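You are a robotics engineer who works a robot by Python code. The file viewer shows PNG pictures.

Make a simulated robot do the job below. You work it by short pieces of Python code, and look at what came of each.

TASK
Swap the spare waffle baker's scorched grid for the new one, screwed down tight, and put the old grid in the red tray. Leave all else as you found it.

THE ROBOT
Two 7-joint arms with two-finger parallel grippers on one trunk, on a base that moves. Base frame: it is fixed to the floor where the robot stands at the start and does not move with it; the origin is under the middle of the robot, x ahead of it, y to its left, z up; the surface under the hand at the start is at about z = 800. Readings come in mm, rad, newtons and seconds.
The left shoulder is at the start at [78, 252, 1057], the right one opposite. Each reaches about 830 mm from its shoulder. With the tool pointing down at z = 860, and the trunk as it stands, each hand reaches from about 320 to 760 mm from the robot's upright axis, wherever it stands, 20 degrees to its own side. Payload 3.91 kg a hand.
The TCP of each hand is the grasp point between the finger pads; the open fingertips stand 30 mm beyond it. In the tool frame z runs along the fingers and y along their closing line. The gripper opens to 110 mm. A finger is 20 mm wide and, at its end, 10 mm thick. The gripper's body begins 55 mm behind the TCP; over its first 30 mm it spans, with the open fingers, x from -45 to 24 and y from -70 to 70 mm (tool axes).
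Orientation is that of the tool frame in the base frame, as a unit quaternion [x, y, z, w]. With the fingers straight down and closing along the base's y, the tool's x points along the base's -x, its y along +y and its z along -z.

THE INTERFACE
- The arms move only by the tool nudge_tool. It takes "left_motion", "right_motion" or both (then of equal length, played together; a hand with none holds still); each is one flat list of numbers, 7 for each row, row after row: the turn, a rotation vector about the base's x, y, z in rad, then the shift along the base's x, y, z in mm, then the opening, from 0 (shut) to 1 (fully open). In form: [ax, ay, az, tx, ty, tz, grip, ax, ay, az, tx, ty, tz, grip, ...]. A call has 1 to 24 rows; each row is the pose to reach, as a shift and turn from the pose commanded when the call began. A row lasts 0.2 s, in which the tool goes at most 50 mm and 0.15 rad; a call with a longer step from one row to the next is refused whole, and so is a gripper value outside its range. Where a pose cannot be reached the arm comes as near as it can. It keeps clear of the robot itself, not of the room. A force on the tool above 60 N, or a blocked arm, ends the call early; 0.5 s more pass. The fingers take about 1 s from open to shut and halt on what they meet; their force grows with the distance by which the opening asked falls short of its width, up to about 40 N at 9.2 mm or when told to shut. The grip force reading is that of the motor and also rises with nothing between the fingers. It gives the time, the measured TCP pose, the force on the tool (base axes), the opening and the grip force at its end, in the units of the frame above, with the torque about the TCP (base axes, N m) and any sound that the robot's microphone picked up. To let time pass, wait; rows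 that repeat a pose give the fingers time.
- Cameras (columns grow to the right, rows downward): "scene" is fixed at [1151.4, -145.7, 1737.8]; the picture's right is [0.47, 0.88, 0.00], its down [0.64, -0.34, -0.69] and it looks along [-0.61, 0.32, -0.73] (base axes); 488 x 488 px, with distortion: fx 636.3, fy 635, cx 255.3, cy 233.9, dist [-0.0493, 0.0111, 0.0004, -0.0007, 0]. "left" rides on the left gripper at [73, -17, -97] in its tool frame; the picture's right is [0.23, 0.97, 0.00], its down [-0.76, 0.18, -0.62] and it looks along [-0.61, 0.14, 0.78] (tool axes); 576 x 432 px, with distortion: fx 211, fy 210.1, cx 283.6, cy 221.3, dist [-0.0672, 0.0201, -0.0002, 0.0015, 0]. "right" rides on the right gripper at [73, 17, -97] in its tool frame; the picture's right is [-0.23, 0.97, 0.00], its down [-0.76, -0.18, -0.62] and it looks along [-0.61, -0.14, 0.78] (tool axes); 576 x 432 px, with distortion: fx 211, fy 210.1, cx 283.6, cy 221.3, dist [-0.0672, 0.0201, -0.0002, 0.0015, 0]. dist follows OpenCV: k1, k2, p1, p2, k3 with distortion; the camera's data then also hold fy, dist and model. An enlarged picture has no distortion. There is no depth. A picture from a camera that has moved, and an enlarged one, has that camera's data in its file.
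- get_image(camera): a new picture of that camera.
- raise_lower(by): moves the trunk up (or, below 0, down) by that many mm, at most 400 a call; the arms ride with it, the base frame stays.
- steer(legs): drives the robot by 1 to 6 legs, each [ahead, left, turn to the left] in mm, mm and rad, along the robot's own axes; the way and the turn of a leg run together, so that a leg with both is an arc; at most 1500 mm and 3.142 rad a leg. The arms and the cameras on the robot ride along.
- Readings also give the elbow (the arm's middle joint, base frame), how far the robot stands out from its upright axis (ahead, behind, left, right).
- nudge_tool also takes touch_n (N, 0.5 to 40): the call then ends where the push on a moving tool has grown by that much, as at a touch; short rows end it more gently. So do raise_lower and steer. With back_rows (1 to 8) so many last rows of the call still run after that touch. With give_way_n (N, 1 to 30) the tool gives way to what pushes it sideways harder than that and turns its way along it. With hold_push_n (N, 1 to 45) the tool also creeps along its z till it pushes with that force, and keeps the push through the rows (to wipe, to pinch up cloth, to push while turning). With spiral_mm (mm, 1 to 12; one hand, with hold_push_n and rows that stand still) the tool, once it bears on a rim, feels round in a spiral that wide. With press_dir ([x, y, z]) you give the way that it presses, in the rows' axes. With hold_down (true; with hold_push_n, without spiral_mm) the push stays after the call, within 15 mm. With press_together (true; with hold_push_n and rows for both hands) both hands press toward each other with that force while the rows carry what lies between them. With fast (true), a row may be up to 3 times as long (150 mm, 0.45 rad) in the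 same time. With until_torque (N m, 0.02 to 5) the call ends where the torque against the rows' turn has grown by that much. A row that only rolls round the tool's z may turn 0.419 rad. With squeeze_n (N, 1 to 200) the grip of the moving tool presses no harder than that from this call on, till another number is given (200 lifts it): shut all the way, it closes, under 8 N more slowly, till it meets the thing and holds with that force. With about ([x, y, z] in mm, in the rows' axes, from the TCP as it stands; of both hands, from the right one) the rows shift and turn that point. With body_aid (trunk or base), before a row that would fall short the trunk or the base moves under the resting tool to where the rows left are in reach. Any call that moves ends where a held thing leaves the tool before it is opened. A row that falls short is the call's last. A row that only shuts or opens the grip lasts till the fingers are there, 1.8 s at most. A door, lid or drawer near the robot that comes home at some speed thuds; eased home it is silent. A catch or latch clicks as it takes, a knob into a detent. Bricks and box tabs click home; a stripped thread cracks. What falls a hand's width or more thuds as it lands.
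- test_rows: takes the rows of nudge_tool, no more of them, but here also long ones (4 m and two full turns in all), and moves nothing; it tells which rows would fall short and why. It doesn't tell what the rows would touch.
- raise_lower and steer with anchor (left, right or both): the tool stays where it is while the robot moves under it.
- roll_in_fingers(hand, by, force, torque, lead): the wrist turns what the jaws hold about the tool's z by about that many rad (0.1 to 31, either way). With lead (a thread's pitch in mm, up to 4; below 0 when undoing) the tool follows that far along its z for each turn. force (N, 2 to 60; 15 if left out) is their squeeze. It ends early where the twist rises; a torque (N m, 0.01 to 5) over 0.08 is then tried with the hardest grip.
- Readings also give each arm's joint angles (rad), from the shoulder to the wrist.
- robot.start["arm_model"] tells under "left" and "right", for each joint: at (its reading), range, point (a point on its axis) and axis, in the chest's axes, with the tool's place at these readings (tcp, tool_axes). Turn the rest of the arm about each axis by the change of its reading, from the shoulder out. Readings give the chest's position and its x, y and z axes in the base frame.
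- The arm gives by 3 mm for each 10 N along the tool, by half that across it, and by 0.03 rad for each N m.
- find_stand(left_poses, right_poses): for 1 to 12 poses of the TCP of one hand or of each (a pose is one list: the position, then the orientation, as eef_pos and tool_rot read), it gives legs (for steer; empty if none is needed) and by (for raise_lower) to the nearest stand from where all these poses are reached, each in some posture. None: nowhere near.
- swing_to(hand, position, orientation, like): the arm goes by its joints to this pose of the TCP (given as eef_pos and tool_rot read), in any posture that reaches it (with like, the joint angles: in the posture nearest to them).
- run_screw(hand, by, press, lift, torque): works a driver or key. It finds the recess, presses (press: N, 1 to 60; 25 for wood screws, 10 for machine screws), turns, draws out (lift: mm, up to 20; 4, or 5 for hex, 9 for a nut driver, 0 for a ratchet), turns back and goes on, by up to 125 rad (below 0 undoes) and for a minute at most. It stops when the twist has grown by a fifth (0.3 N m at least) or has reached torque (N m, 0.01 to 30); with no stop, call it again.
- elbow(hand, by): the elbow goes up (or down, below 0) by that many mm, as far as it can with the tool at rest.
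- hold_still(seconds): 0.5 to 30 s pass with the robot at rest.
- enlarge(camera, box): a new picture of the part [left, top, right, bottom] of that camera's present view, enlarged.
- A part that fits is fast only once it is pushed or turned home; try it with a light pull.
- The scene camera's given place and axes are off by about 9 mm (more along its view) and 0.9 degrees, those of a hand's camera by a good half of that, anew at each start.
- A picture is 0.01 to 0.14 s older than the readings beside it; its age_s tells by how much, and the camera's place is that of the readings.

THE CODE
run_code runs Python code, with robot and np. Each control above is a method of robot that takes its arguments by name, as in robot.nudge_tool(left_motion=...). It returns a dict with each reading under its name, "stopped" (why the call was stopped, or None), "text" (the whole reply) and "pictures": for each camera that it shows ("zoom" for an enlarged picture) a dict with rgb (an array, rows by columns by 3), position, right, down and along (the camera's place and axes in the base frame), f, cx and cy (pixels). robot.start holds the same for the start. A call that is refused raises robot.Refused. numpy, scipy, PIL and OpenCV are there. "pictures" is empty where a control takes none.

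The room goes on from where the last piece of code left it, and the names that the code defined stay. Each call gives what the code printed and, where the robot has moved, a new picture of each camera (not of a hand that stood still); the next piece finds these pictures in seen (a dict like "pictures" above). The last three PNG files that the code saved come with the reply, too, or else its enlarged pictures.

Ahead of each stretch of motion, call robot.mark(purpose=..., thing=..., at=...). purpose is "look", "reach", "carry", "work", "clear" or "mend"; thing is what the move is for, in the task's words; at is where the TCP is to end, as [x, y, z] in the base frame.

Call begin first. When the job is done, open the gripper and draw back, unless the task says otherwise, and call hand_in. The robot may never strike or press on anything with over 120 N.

Request:
begin()

```text
The code runs in /workdir/runs/start0.
t: 0.0
left_eef_pos: [357.2, 358.6, 1077.1]
left_tool_rot: [0.0, 1.0, 0.0, 0.0]
left_force: [0.1, -1.0, 0.2]
left_ft_torque: [0.0, 0.0, 0.02]
left_grip_width: 109.8
left_grip_force: 0.0
left_joint angles: [0.499, 2.032, 0.538, 2.121, 2.201, -1.679, 0.73]
left_elbow: [113.9, 539.7, 1217.7]
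right_eef_pos: [475.6, 44.1, 1077.6]
right_tool_rot: [0.0, 1.0, 0.0, 0.0]
right_force: [0.0, 0.1, -0.1]
right_ft_torque: [-0.01, -0.02, 0.01]
right_grip_width: 109.9
right_grip_force: 0.0
right_joint angles: [2.382, 0.019, -1.229, 1.344, -1.396, 1.955, -1.742]
right_elbow: [398.9, -229.1, 1146.9]
trunk travel left (down, up): [-320.0, 195.0]
robot x, y, heading: [-2.4, 0.9, -0.001]
stands out: [521.0, 312.0, 623.0, 316.0]
chest position: [61.2, 0.8, 1067.3]
chest axes: [[0.8429, 0.0, -0.538], [0.0, 1.0, 0.0], [0.538, 0.0, 0.8429]]
at 0 s; pictures: scene, right, left
```

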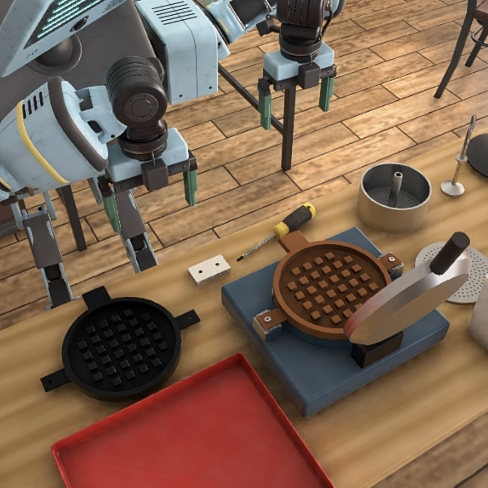

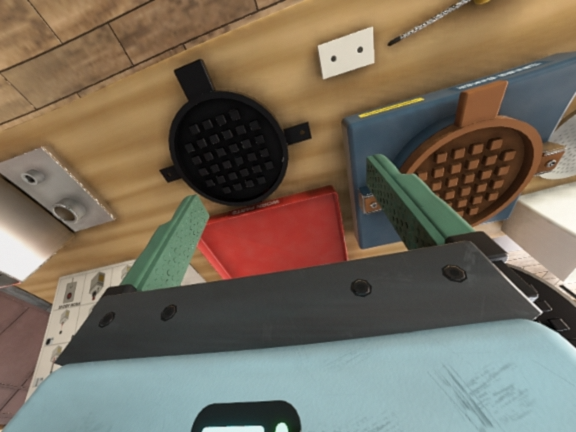

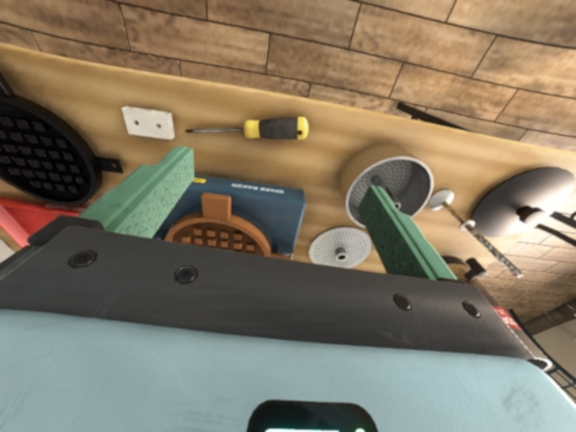

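```python
import numpy as np, cv2
from PIL import Image
print(robot.start.keys())
print(robot.start['text'])
print(robot.start['arm_model'])
for k,v in robot.start['pictures'].items():
    print(k,{a:b for a,b in v.items() if a!='rgb'})
z=robot.enlarge(camera='scene',box=[210,190,480,430])
print(z['text'])
print({a:b for a,b in z['pictures']['zoom'].items() if a!='rgb'}, z['pictures']['zoom']['rgb'].shape)
```

```text
dict_keys(['stopped', 'text', 't', 'left_eef_pos', 'left_tool_rot', 'left_force', 'left_ft_torque', 'left_grip_width', 'left_grip_force', 'left_joint angles', 'left_elbow', 'right_eef_pos', 'right_tool_rot', 'right_force', 'right_ft_torque', 'right_grip_width', 'right_grip_force', 'right_joint angles', 'right_elbow', 'trunk travel left (down, up)', 'robot x, y, heading', 'stands out', 'chest position', 'chest axes', 'pictures', 'arm_model'])
t: 0.0
left_eef_pos: [357.2, 358.6, 1077.1]
left_tool_rot: [0.0, 1.0, 0.0, 0.0]
left_force: [0.1, -1.0, 0.2]
left_ft_torque: [0.0, 0.0, 0.02]
left_grip_width: 109.8
left_grip_force: 0.0
left_joint angles: [0.499, 2.032, 0.538, 2.121, 2.201, -1.679, 0.73]
left_elbow: [113.9, 539.7, 1217.7]
right_eef_pos: [475.6, 44.1, 1077.6]
right_tool_rot: [0.0, 1.0, 0.0, 0.0]
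right_force: [0.0, 0.1, -0.1]
right_ft_torque: [-0.01, -0.02, 0.01]
right_grip_width: 109.9
right_grip_force: 0.0
right_joint angles: [2.382, 0.019, -1.229, 1.344, -1.396, 1.955, -1.742]
right_elbow: [398.9, -229.1, 1146.9]
trunk travel left (down, up): [-320.0, 195.0]
robot x, y, heading: [-2.4, 0.9, -0.001]
stands out: [521.0, 312.0, 623.0, 316.0]
chest position: [61.2, 0.8, 1067.3]
chest axes: [[0.8429, 0.0, -0.538], [0.0, 1.0, 0.0], [0.538, 0.0, 0.8429]]
{'left': {'at': [0.49916, 2.03174, 0.53756, 2.12075, 2.20156, -1.67848, 0.73042], 'range': [[-1.15192, 2.96706], [-0.40143, 2.56563], [-2.56563, 2.56563], [0.03491, 2.51327], [-2.86234, 2.86234], [-2.00713, 2.00713], [-3.00197, 3.00197]], 'point': [[20.0, 182.0, 0.0], [20.0, 252.0, 0.0], [-1.3, 341.4, 39.0], [-34.8, 543.2, 154.4], [23.9, 497.5, 225.3], [142.3, 359.1, 327.6], [171.9, 359.1, 281.2]], 'axis': [[0.0, -1.0, 0.0], [0.878, 0.0, 0.4787], [0.2129, -0.8957, -0.3905], [0.8179, 0.382, -0.4303], [-0.567, 0.6623, -0.4898], [-0.5613, -0.7458, -0.3586], [-0.5384, 0.0, 0.8427]], 'slides': [False, False, False, False, False, False, False], 'tcp': [244.6, 359.1, 167.5], 'tool_axes': [[-0.8427, -0.0014, -0.5384], [-0.0011, 1.0, -0.0008], [0.5384, 0.0, -0.8427]]}, 'right': {'at': [2.38255, 0.01972, -1.22906, 1.34408, -1.39679, 1.95564, -1.74131], 'range': [[-1.15192, 2.96706], [-0.40143, 2.56563], [-2.56563, 2.56563], [0.03491, 2.51327], [-2.86234, 2.86234], [-2.00713, 2.00713], [-3.00197, 3.00197]], 'point': [[20.0, -182.0, 0.0], [20.0, -252.0, 0.0], [88.7, -254.0, 72.4], [242.1, -230.3, 248.7], [256.9, -147.4, 307.7], [242.3, 43.4, 391.4], [271.9, 43.4, 345.1]], 'axis': [[0.0, -1.0, 0.0], [0.7255, 0.0, -0.6882], [0.6881, -0.0197, 0.7254], [-0.6881, -0.335, 0.6437], [-0.0698, 0.9135, 0.4008], [-0.8305, 0.1694, -0.5307],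 [0.5385, 0.0, -0.8427]], 'slides': [False, False, False, False, False, False, False], 'tcp': [344.6, 43.4, 231.3], 'tool_axes': [[-0.8427, -0.0002, -0.5385], [-0.0002, 1.0, -0.0001], [0.5385, 0.0, -0.8427]]}}
scene {'position': array([1151.4, -145.7, 1737.8]), 'right': array([0.4667, 0.8844, 0.    ]), 'down': array([ 0.6442, -0.34  , -0.6852]), 'along': array([-0.606 ,  0.3198, -0.7284]), 'f': 636.3, 'cx': 255.3, 'cy': 233.9, 'fy': 635.0, 'dist': array([-0.0493,  0.0111,  0.0004, -0.0007,  0.    ]), 'model': 'radial', 'age_s': 0.029}
right {'position': array([ 403.3,   60.7, 1174.5]), 'right': array([2.281e-01, 9.736e-01, 9.000e-04]), 'down': array([ 0.7613, -0.179 ,  0.6232]), 'along': array([ 0.607 , -0.1415, -0.782 ]), 'f': 211.0, 'cx': 283.6, 'cy': 221.3, 'fy': 210.1, 'dist': array([-0.0672,  0.0201, -0.0002,  0.0015,  0.    ]), 'model': 'radial', 'age_s': 0.027}
left {'position': array([ 282.7,  342. , 1177.1]), 'right': array([-2.285e-01,  9.735e-01,  3.000e-04]), 'down': array([0.7607, 0.1783, 0.6242]), 'along': array([ 0.6076,  0.1428, -0.7813]), 'f': 211.0, 'cx': 283.6, 'cy': 221.3, 'fy': 210.1, 'dist': array([-0.0672,  0.0201, -0.0002,  0.0015,  0.    ]), 'model': 'radial', 'age_s': 0.042}
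1.79 times; it has an f, cx and cy of its own
{'position': array([1151.4, -145.7, 1737.8]), 'right': array([0.4667, 0.8844, 0.    ]), 'down': array([ 0.6442, -0.34  , -0.6852]), 'along': array([-0.606 ,  0.3198, -0.7284]), 'f': 1138.7, 'cx': 81.3, 'cy': 105.8, 'age_s': 0.029} (488, 488, 3)
at 0 s; pictures: 002_zoom.png
```

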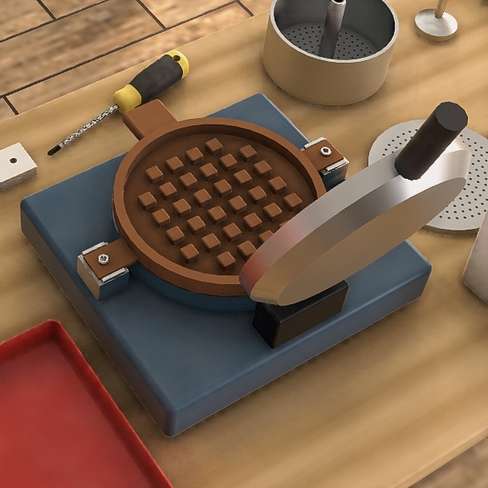

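```python
Z={}
def zoom(cam,box,name):
    z=robot.enlarge(camera=cam,box=box)['pictures']['zoom']
    Z[name]=z
    return z
def save(ims,fn,scale=1):
    h=max(i.shape[0] for i in ims)
    ims=[np.pad(i,((0,h-i.shape[0]),(0,0),(0,0))) for i in ims]
    im=Image.fromarray(np.hstack(ims).astype(np.uint8))
    if scale!=1: im=im.resize((int(im.width*scale),int(im.height*scale)),Image.BICUBIC)
    im.save(fn)
a=zoom('scene',[230,280,312,362],'sA')
b=zoom('scene',[350,220,432,302],'sB')
c=zoom('scene',[230,190,320,280],'drv')
d=zoom('scene',[170,230,252,312],'blk')
e=zoom('scene',[30,260,210,440],'new')
f=zoom('scene',[40,188,340,488],'tray')
save([a['rgb'],b['rgb']],'a.png',1.5)
save([c['rgb'],d['rgb']],'b.png',1.5)
save([e['rgb'],f['rgb']],'c.png',1.5)
```

```text
at 0 s; pictures: a.png, b.png, c.png
```

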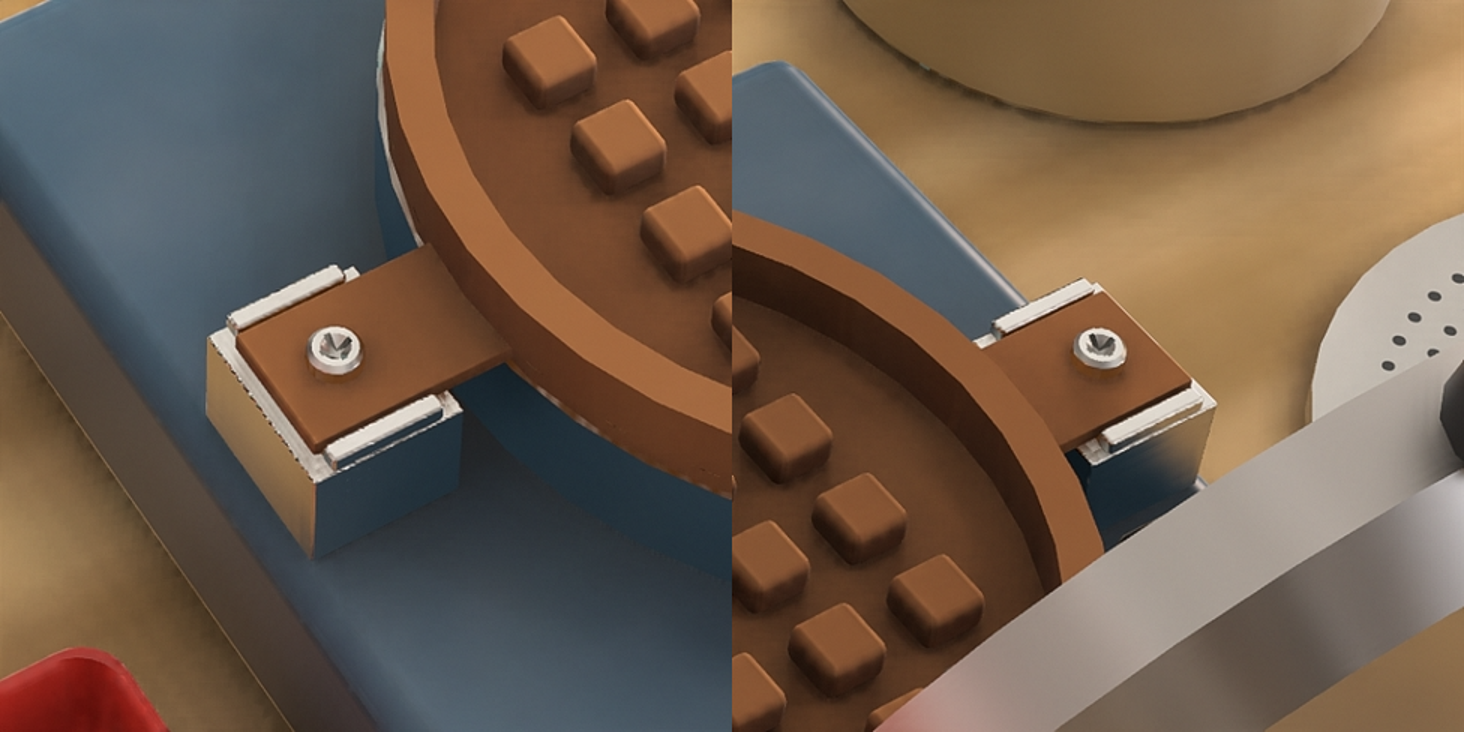

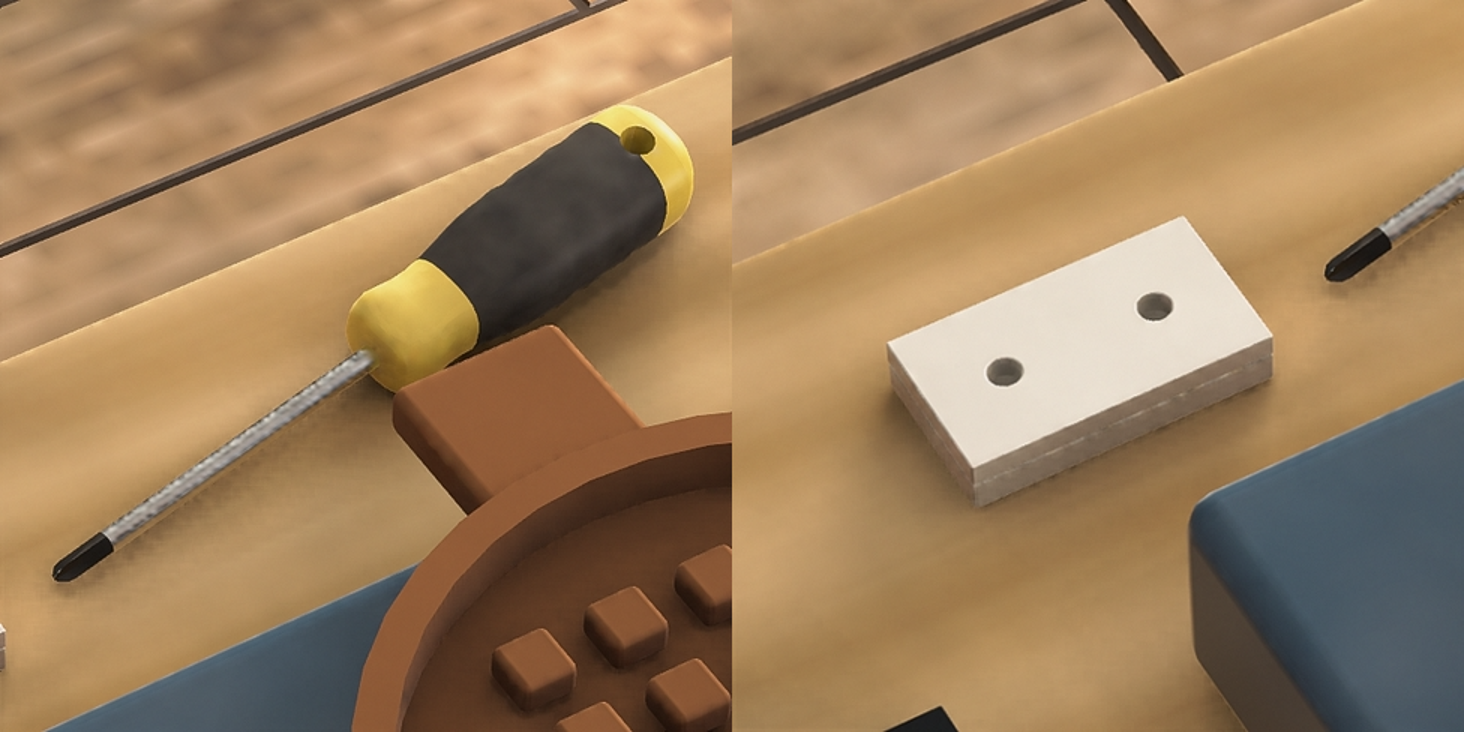

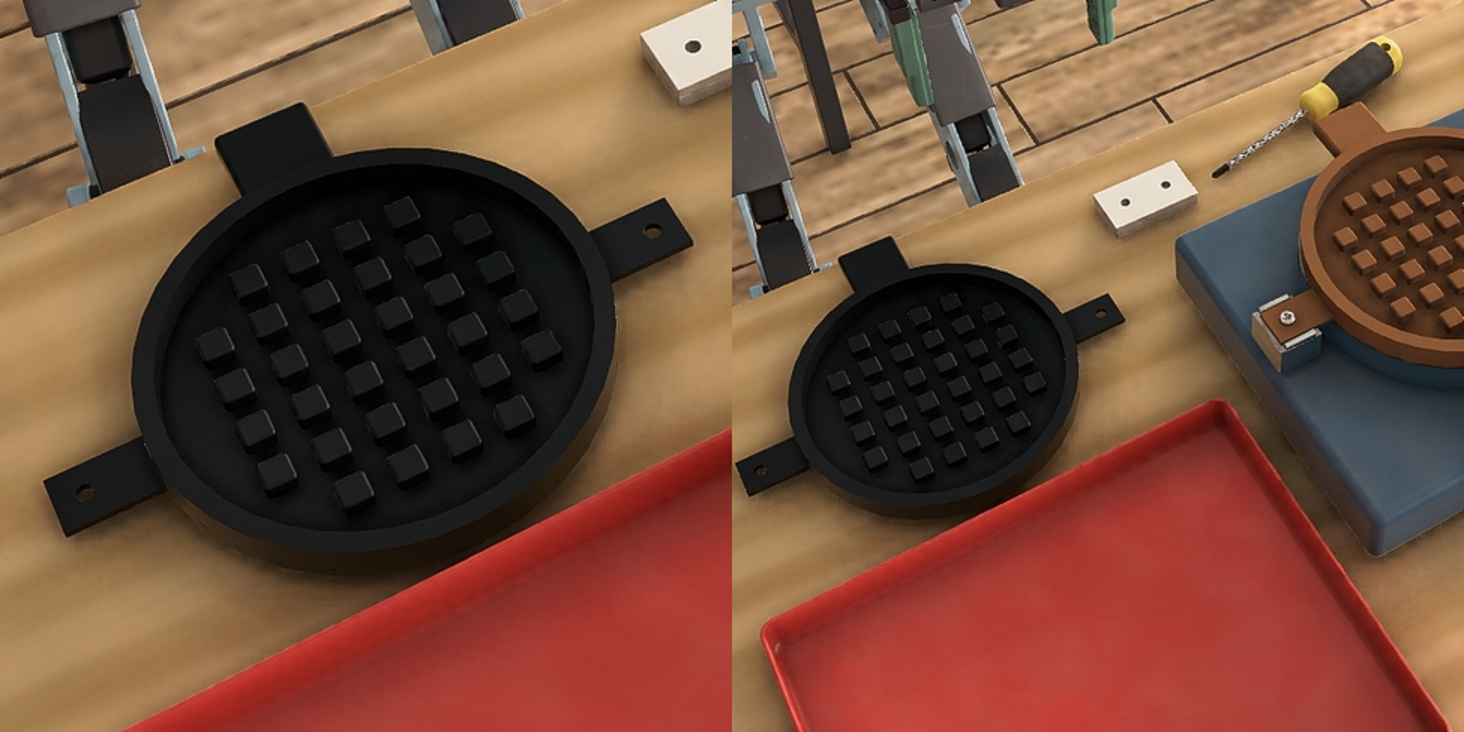

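```python
a=zoom('right',[340,40,576,217],'r1')
b=zoom('right',[345,80,441,152],'r2')
c=zoom('left',[170,160,320,272],'l1')
d=zoom('left',[170,80,320,192],'l2')
e=zoom('right',[450,40,550,115],'r3')
f=zoom('right',[20,250,160,355],'r4')
save([a['rgb'],b['rgb'][::-1,::-1]],'a.png',1.3)
save([c['rgb'][::-1,::-1],d['rgb']],'b.png',1.3)
save([e['rgb'][::-1,::-1],f['rgb']],'c.png',1.3)
```

```text
at 0 s; pictures: a.png, b.png, c.png
```

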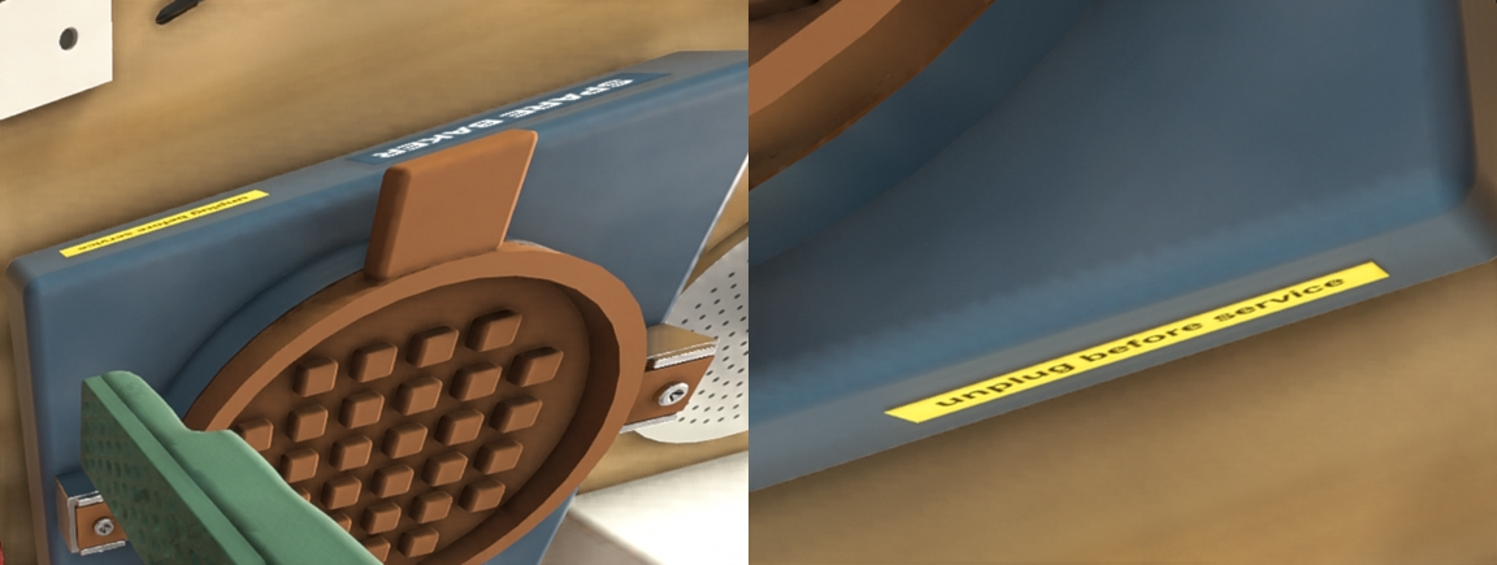

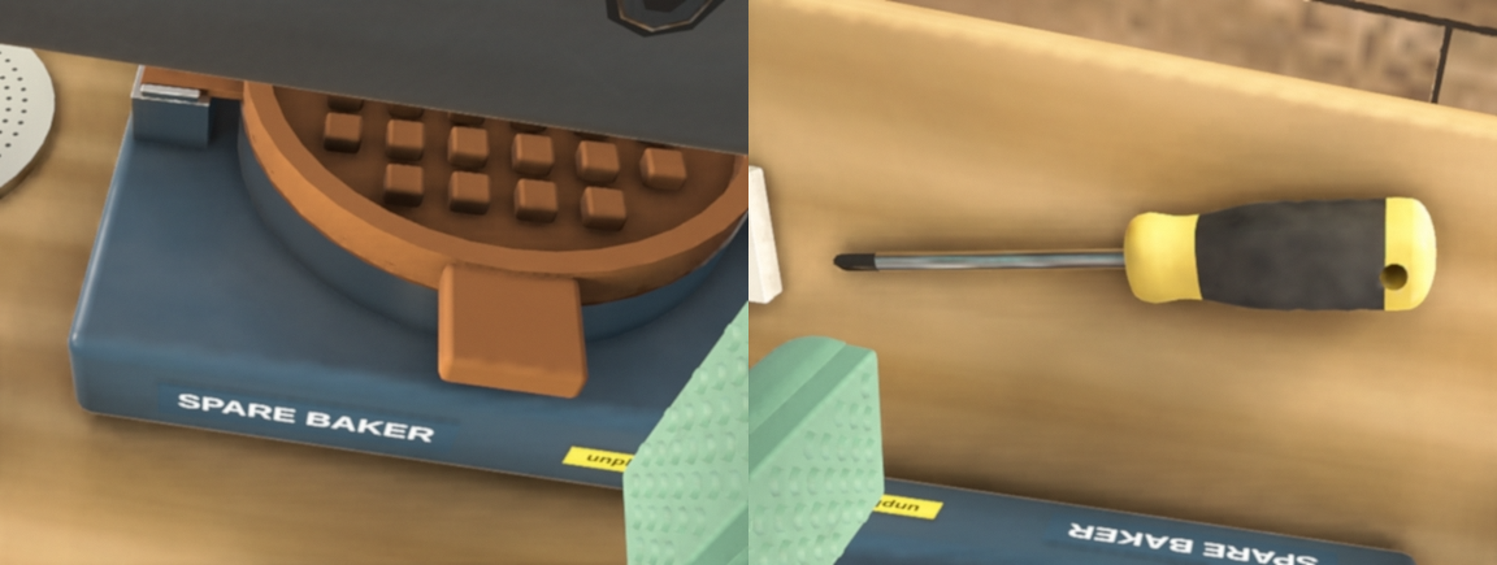

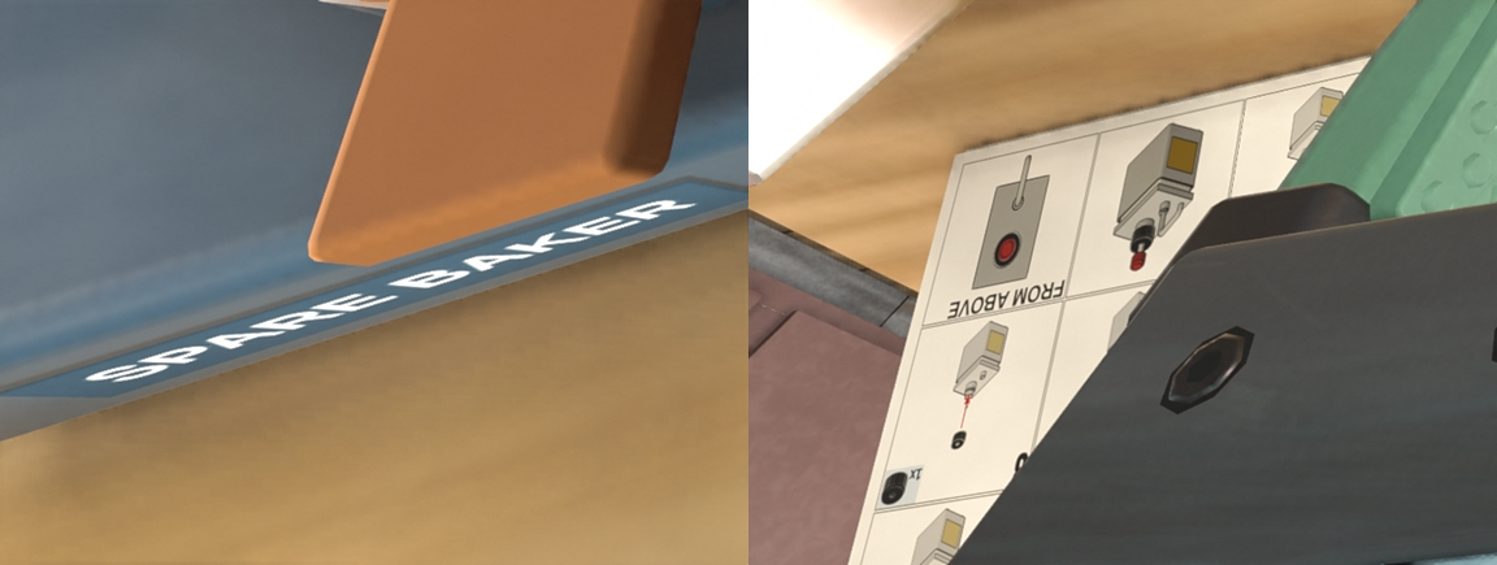

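```python
from scipy.spatial.transform import Rotation as Rot
from scipy.optimize import least_squares
np.set_printoptions(precision=2,suppress=True,linewidth=160)
def camR(p):
    M=np.array([p['right'],p['down'],p['along']],float).T
    u,s,vt=np.linalg.svd(M); return u@vt
def norm_uv(p,uv):
    if 'dist' in p and p['dist'] is not None:
        K=np.array([[p['f'],0,p['cx']],[0,p.get('fy',p['f']),p['cy']],[0,0,1]])
        n=cv2.undistortPointsIter(np.array([[uv]],float),K,np.array(p['dist']),None,None,(3,100,1e-9))[0,0]
    else:
        n=np.array([(uv[0]-p['cx'])/p['f'],(uv[1]-p['cy'])/p.get('fy',p['f'])])
    return n
def ray(p,uv):
    n=norm_uv(p,uv); d=camR(p)@np.array([n[0],n[1],1]); return np.array(p['position'],float),d/np.linalg.norm(d)
def onz(p,uv,z):
    o,d=ray(p,uv); return o+d*(z-o[2])/d[2]
def proj(p,X):
    c=camR(p).T@(np.array(X,float)-p['position'])
    if 'dist' in p and p['dist'] is not None:
        K=np.array([[p['f'],0,p['cx']],[0,p.get('fy',p['f']),p['cy']],[0,0,1]])
        return cv2.projectPoints(c[None,None],np.zeros(3),np.zeros(3),K,np.array(p['dist']))[0][0,0]
    return np.array([p['cx']+p['f']*c[0]/c[2],p['cy']+p['f']*c[1]/c[2]])
def tri(obs):
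    A=np.zeros((3,3));b=np.zeros(3);rs=[]
    for p,uv in obs:
        o,d=ray(p,uv);M=np.eye(3)-np.outer(d,d);A+=M;b+=M@o;rs.append((o,M))
    X=np.linalg.solve(A,b)
    return X,[round(float(np.linalg.norm(M@(X-o))),2) for o,M in rs]
def grid(p,scale=2,step=50,crop=None):
    im=p['rgb'] if isinstance(p,dict) else p
    x0,y0=0,0
    if crop: x0,y0,x1,y1=crop; im=im[y0:y1,x0:x1]
    h,w=im.shape[:2]
    im=cv2.resize(np.ascontiguousarray(im).astype(np.uint8),None,fx=scale,fy=scale,interpolation=cv2.INTER_CUBIC)
    for x in range(-(-x0//step)*step,x0+w,step):
        X=int((x-x0+.5)*scale); cv2.line(im,(X,0),(X,8),(0,255,255),1); cv2.putText(im,str(x),(X+2,18),0,0.4,(0,255,255),1)
        for y in range(-(-y0//step)*step,y0+h,step):
            Y=int((y-y0+.5)*scale); cv2.drawMarker(im,(X,Y),(0,255,255),0,5,1)
    for y in range(-(-y0//step)*step,y0+h,step):
        Y=int((y-y0+.5)*scale); cv2.putText(im,str(y),(2,Y+4),0,0.4,(0,255,255),1)
    return im
a=zoom('right',[305,10,425,100],'r_blk')
b=zoom('left',[110,85,230,175],'l_blk')
c=zoom('right',[330,165,426,237],'r_sA')
d=zoom('right',[480,125,576,197],'r_sB')
e=zoom('right',[140,50,340,200],'r_new')
save([grid(a,1.5),grid(b,1.5)],'a.png')
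save([grid(c,1.5),grid(d,1.5)],'b.png')
save([grid(e,1.5),grid(Z['blk'],1.5)],'c.png')
for k in ['r_blk','l_blk','r_sA']: print({a:b for a,b in Z[k].items() if a!='rgb'})
```

```text
{'position': array([ 403.3,   60.7, 1174.5]), 'right': array([0.23, 0.97, 0.  ]), 'down': array([ 0.76, -0.18,  0.62]), 'along': array([ 0.61, -0.14, -0.78]), 'f': 920.2, 'cx': -84.3, 'cy': 977.7, 'age_s': 0.027}
{'position': array([ 282.7,  342. , 1177.1]), 'right': array([-0.23,  0.97,  0.  ]), 'down': array([0.76, 0.18, 0.62]), 'along': array([ 0.61,  0.14, -0.78]), 'f': 935.0, 'cx': 815.4, 'cy': 642.0, 'age_s': 0.042}
{'position': array([ 403.3,   60.7, 1174.5]), 'right': array([0.23, 0.97, 0.  ]), 'down': array([ 0.76, -0.18,  0.62]), 'along': array([ 0.61, -0.14, -0.78]), 'f': 1215.8, 'cx': -268.1, 'cy': 338.5, 'age_s': 0.027}
at 0 s; pictures: a.png, b.png, c.png
```

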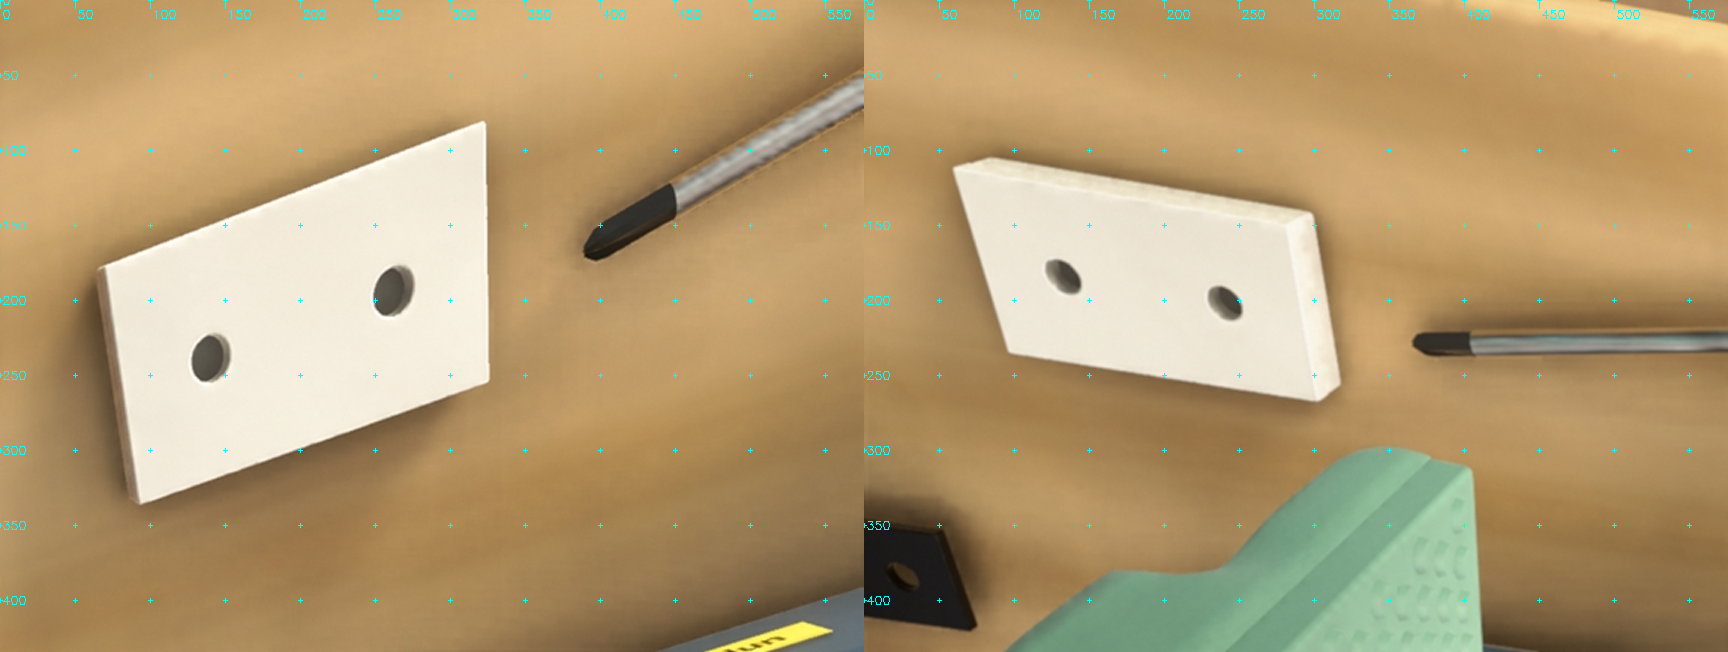

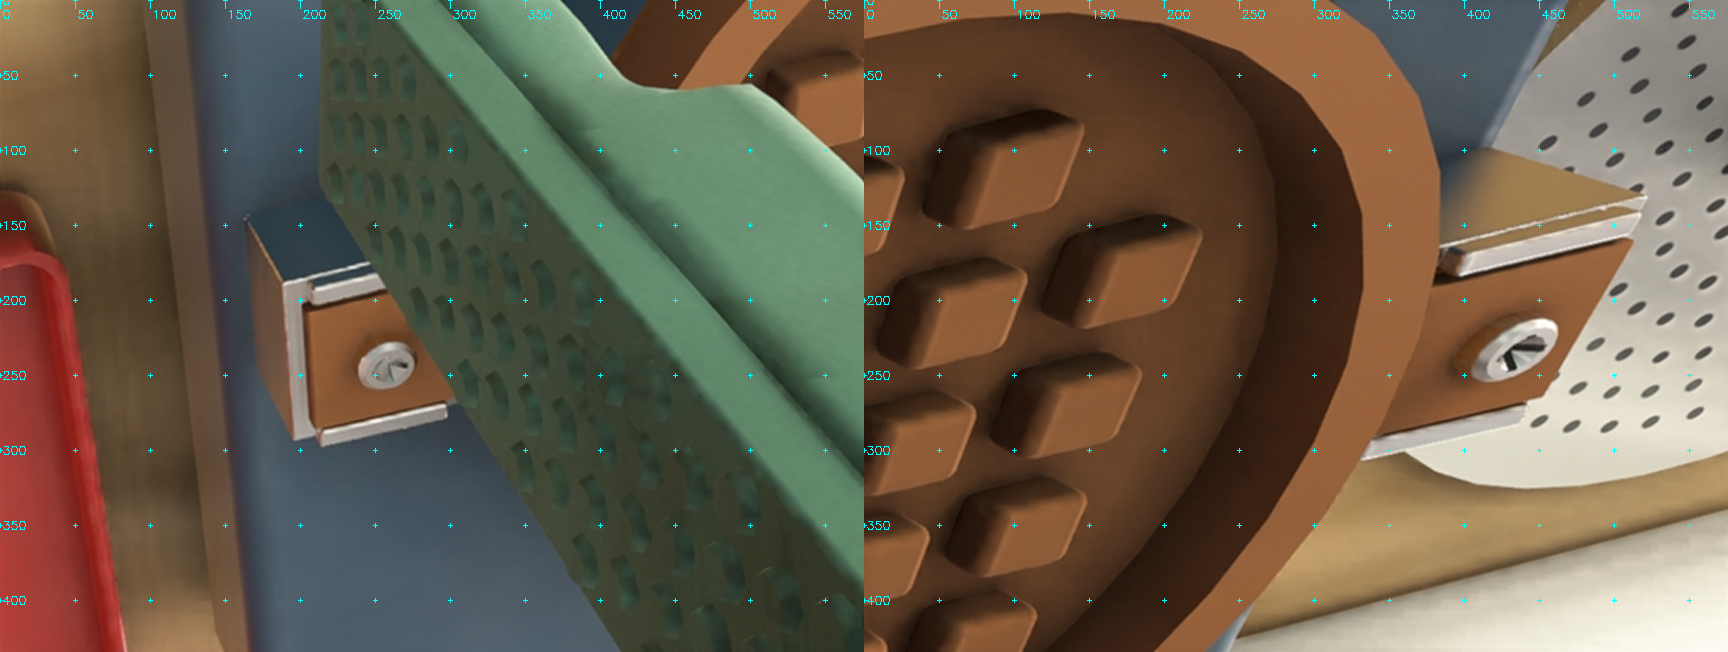

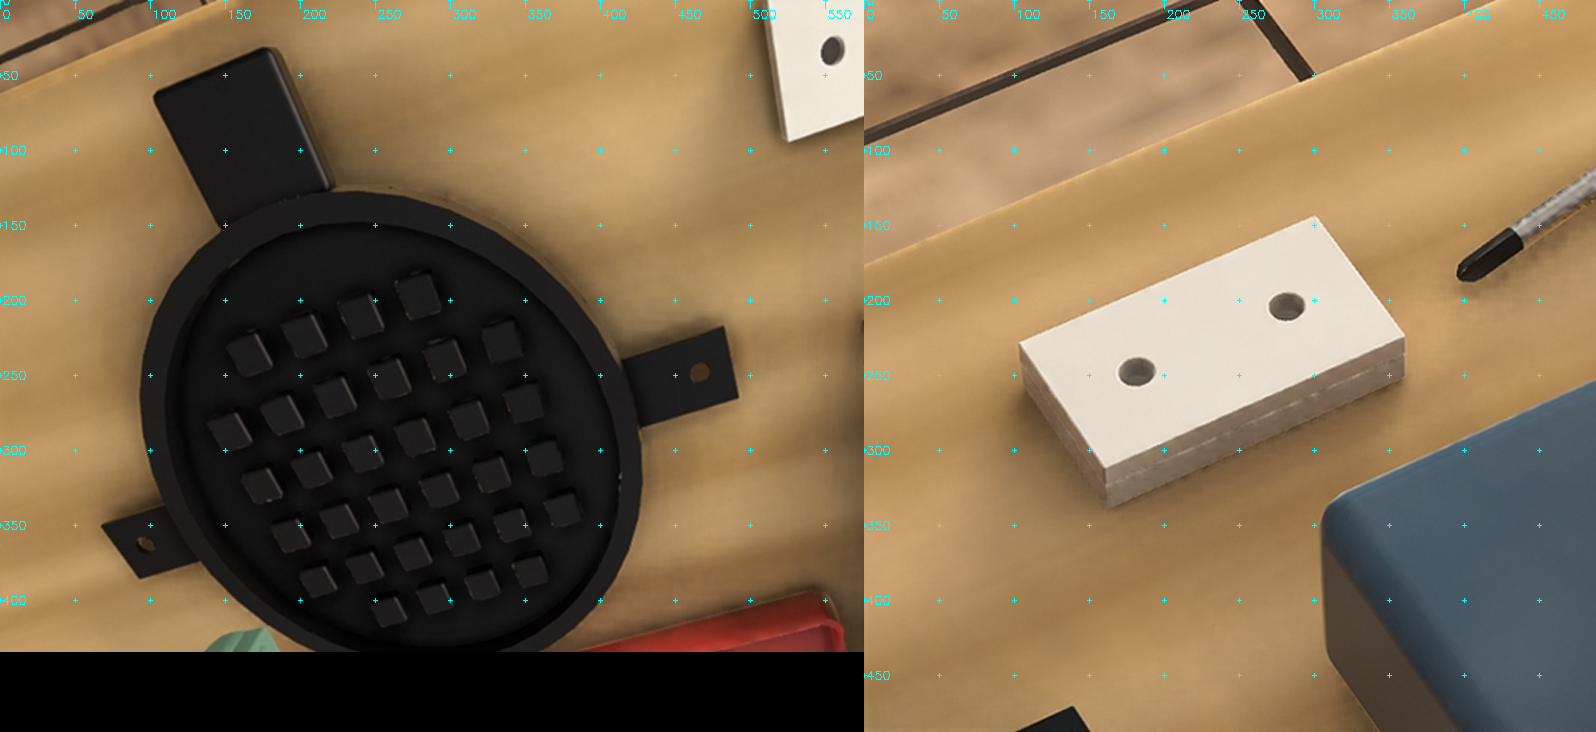

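```python
def D(X,Y,off=0,s=1.5): return np.array([(X-off+.5)/s-.5,(Y+.5)/s-.5])
OBS={}
def add(name,pic,uv): OBS.setdefault(name,{})[pic]=np.array(uv,float)
add('h1','r_blk',D(210.5,357.5)); add('h1','l_blk',D(1063,276.5,864)); add('h1','blk',D(1136.5,371.5,864))
add('h2','r_blk',D(393.5,290.5)); add('h2','l_blk',D(1225,303,864)); add('h2','blk',D(1286.5,306,864))
add('b_nn','r_blk',D(105,266)); add('b_nn','l_blk',D(953,167,864)); add('b_nn','blk',D(1019,343,864))
add('b_np','r_blk',D(485,121)); add('b_np','l_blk',D(1286,225,864)); add('b_np','blk',D(1315,216,864))
add('b_pp','r_blk',D(489,381)); add('b_pp','l_blk',D(1318,402,864)); add('b_pp','blk',D(1404,336,864))
add('b_pn','r_blk',D(140,504)); add('b_pn','l_blk',D(1009,352,864)); add('b_pn','blk',D(1105,468,864))
add('tip','r_blk',D(586,254)); add('tip','l_blk',D(1412,344,864)); add('tip','blk',D(1458,277,864))
add('sA','r_sA',D(387,366)); add('sA','sA',D(335,346))
add('sB','r_sB',D(1519,351,864)); add('sB','sB',D(1100,345,732))
add('nB','r_new',D(699.5,372.5)); add('nB','new',D(653,231)); add('nB','l_blk',D(902,575,864))
add('nA','r_new',D(145,544)); add('nA','new',D(84,492))
for k,o in OBS.items(): print(k,*tri([(Z[p],uv) for p,uv in o.items()]))
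S=robot.start['pictures']
print('tray corners', onz(S['scene'],(241,355),820), onz(S['scene'],(53,446),820), onz(S['scene'],(334,487),820))
print('table edge', onz(S['scene'],(0,335),800), onz(S['scene'],(200,252),800), onz(S['scene'],(440,147),800), onz(S['scene'],(385,487),800), onz(S['scene'],(487,425),800))
print('driver', onz(Z['l2'],D(834,262,749,1.3),806),onz(Z['l2'],D(1125,258,749,1.3),812),onz(Z['l2'],D(1436,254,749,1.3),815), onz(Z['l2'],D(1380,198,749,1.3),815),onz(Z['l2'],D(1380,310,749,1.3),815))
save([grid(S['scene'],2.2)],'a.png');save([grid(S['right'],2.2)],'b.png');save([grid(S['left'],2.2)],'c.png')
```

```text
h1 [417.94 124.77 812.95] [3.49, 2.21, 2.44]
h2 [415.73 161.11 812.45] [3.6, 2.18, 2.58]
b_nn [398.95 105.64 813.05] [3.44, 2.48, 2.41]
b_np [394.75 177.7  812.34] [3.8, 2.54, 2.81]
b_pp [434.93 180.15 812.17] [3.78, 1.87, 2.77]
b_pn [439.2  108.08 813.02] [3.44, 2.05, 2.33]
tip [418.75 200.96 803.76] [3.97, 2.24, 2.81]
sA [623.36 158.05 890.94] [2.78, 2.78]
sB [608.61 415.65 888.9 ] [3.31, 3.31]
nB [507.55  65.23 812.68] [3.02, 2.09, 1.38]
nA [ 521.73 -192.74  813.33] [2.37, 2.37]
tray corners [624.35 105.27 820.  ] [ 636.18 -220.84  820.  ] [887.25 122.76 820.  ]
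table edge [ 377.99 -249.12  800.  ] [363.73 146.72 800.  ] [325.54 778.38 800.  ] [917.28 195.34 800.  ] [913.03 397.   800.  ]
driver [416.57 200.01 806.  ] [390.29 299.43 812.  ] [364.04 402.28 815.  ] [351.68 379.19 815.  ] [386.21 388.71 815.  ]
at 0 s; pictures: a.png, b.png, c.png
```

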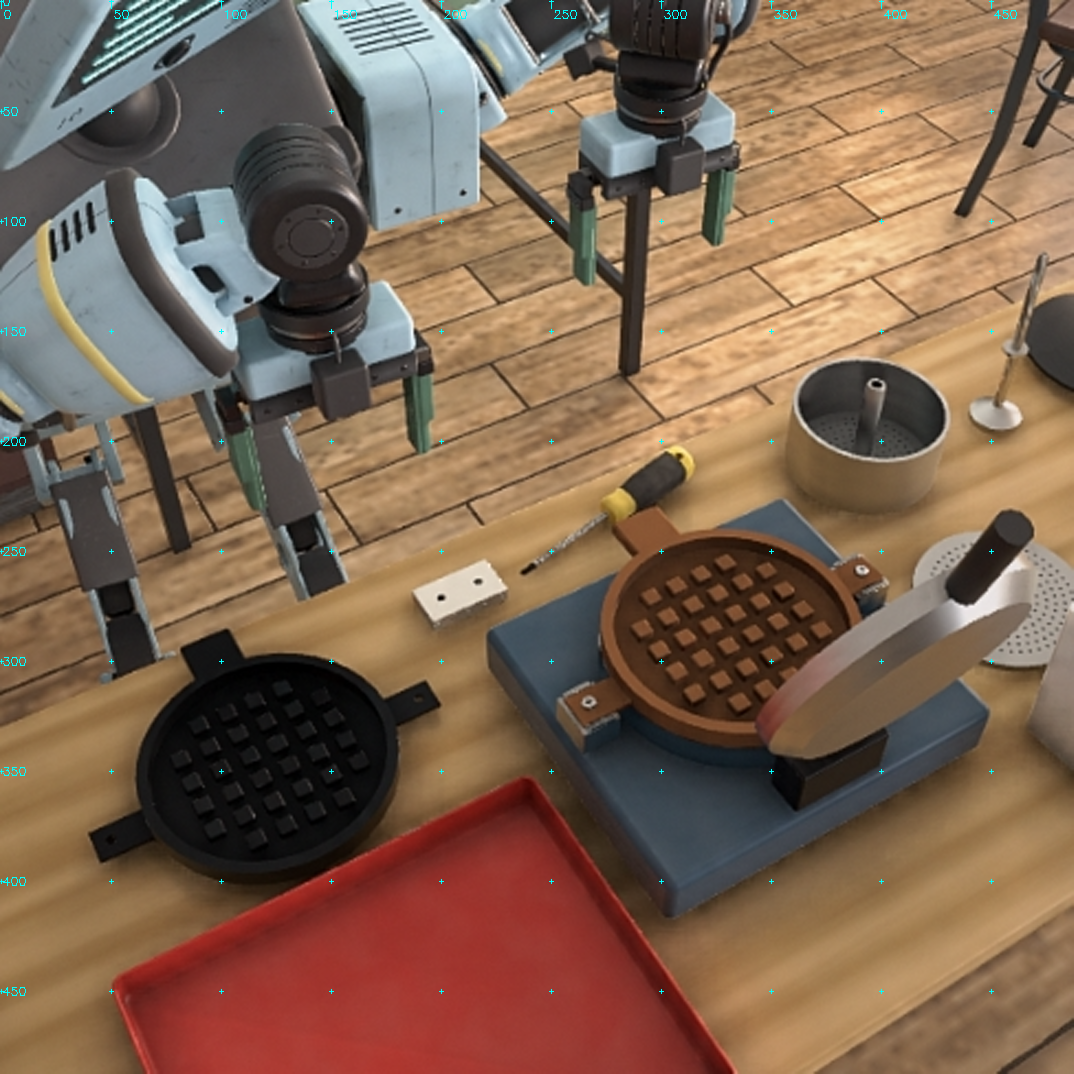

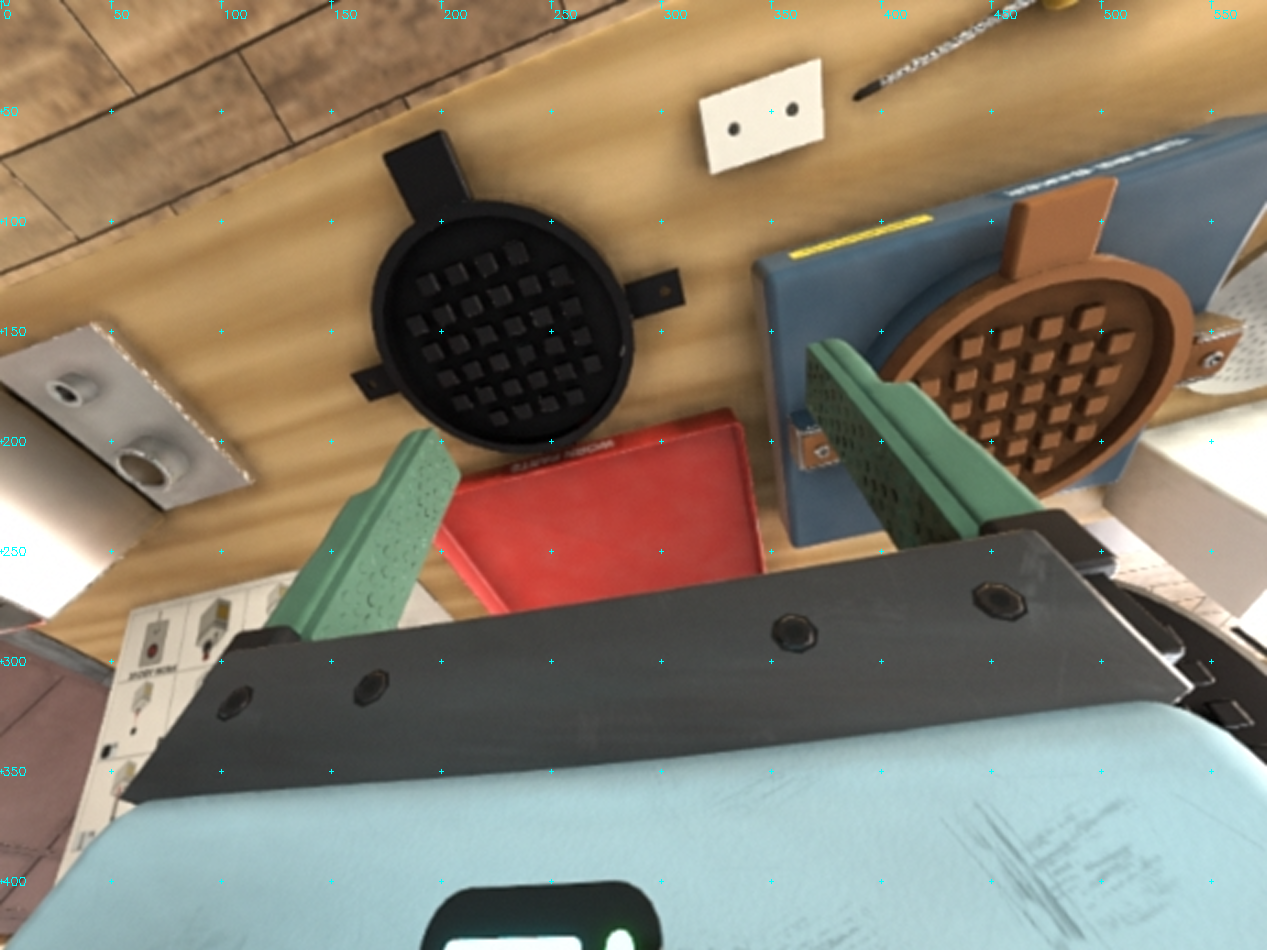

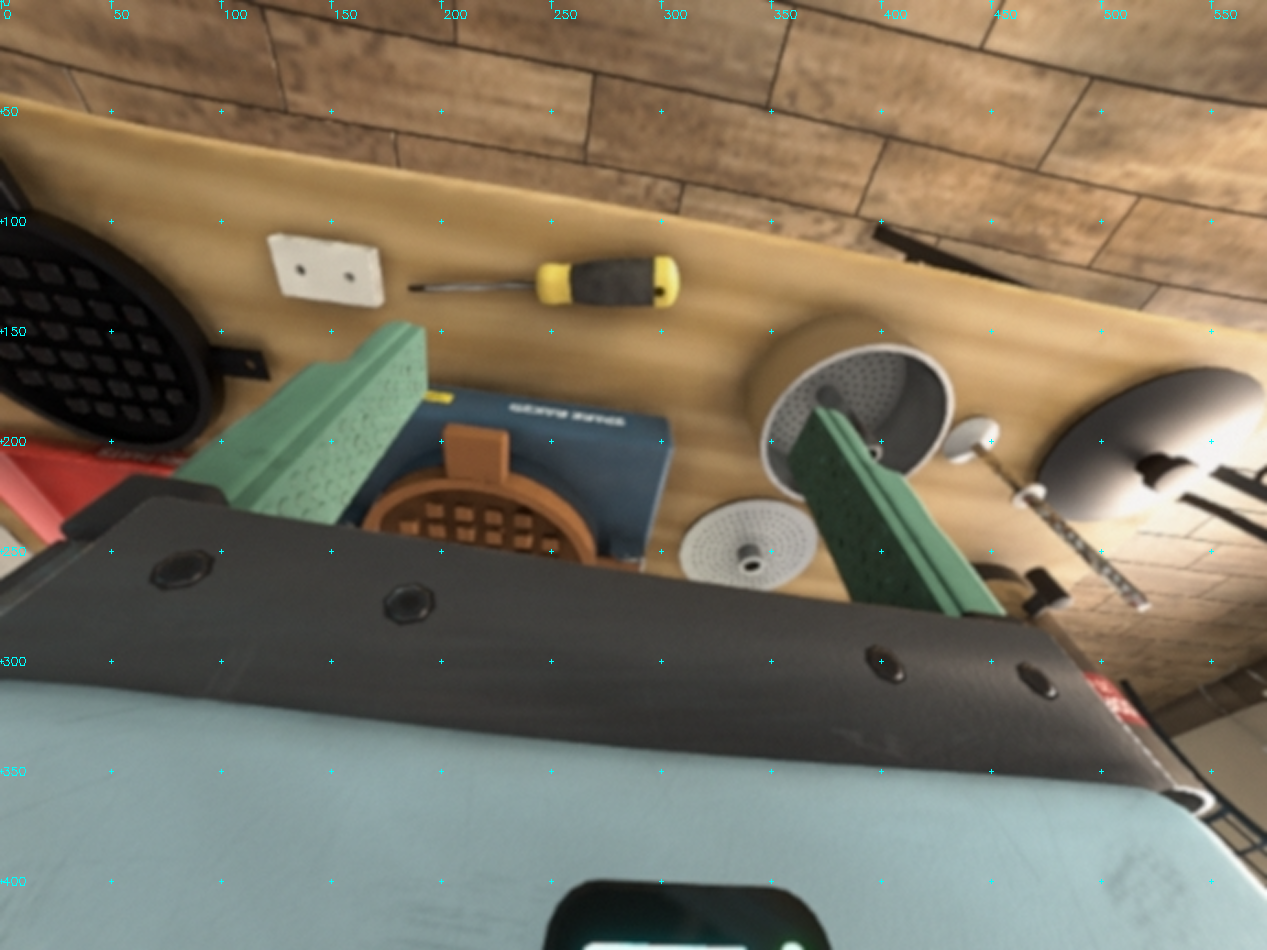

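```python
a=zoom('scene',[95,130,205,240],'s_rf')
b=zoom('scene',[250,45,340,135],'s_lf')
save([grid(a,1.6),grid(b,1.6)],'a.png')
a=zoom('right',[120,180,260,285],'r_f1')
b=zoom('right',[350,140,490,245],'r_f2')
save([grid(a,1.5),grid(b,1.5)],'b.png')
a=zoom('left',[80,135,220,240],'l_f1')
b=zoom('left',[330,175,470,280],'l_f2')
save([grid(a,1.5),grid(b,1.5)],'c.png')
for i in range(3):
    r=robot.get_image(camera='left'); print(r['text'], {a:b for a,b in r['pictures']['left'].items() if a in('position','right','down','along')})
```

```text
taken {'position': array([ 282.7,  342. , 1177.1]), 'right': array([-0.23,  0.97,  0.  ]), 'down': array([0.76, 0.18, 0.62]), 'along': array([ 0.61,  0.14, -0.78])}
taken {'position': array([ 282.7,  342. , 1177.1]), 'right': array([-0.23,  0.97,  0.  ]), 'down': array([0.76, 0.18, 0.62]), 'along': array([ 0.61,  0.14, -0.78])}
taken {'position': array([ 282.7,  342. , 1177.1]), 'right': array([-0.23,  0.97,  0.  ]), 'down': array([0.76, 0.18, 0.62]), 'along': array([ 0.61,  0.14, -0.78])}
at 0 s; pictures: a.png, b.png, c.png
```

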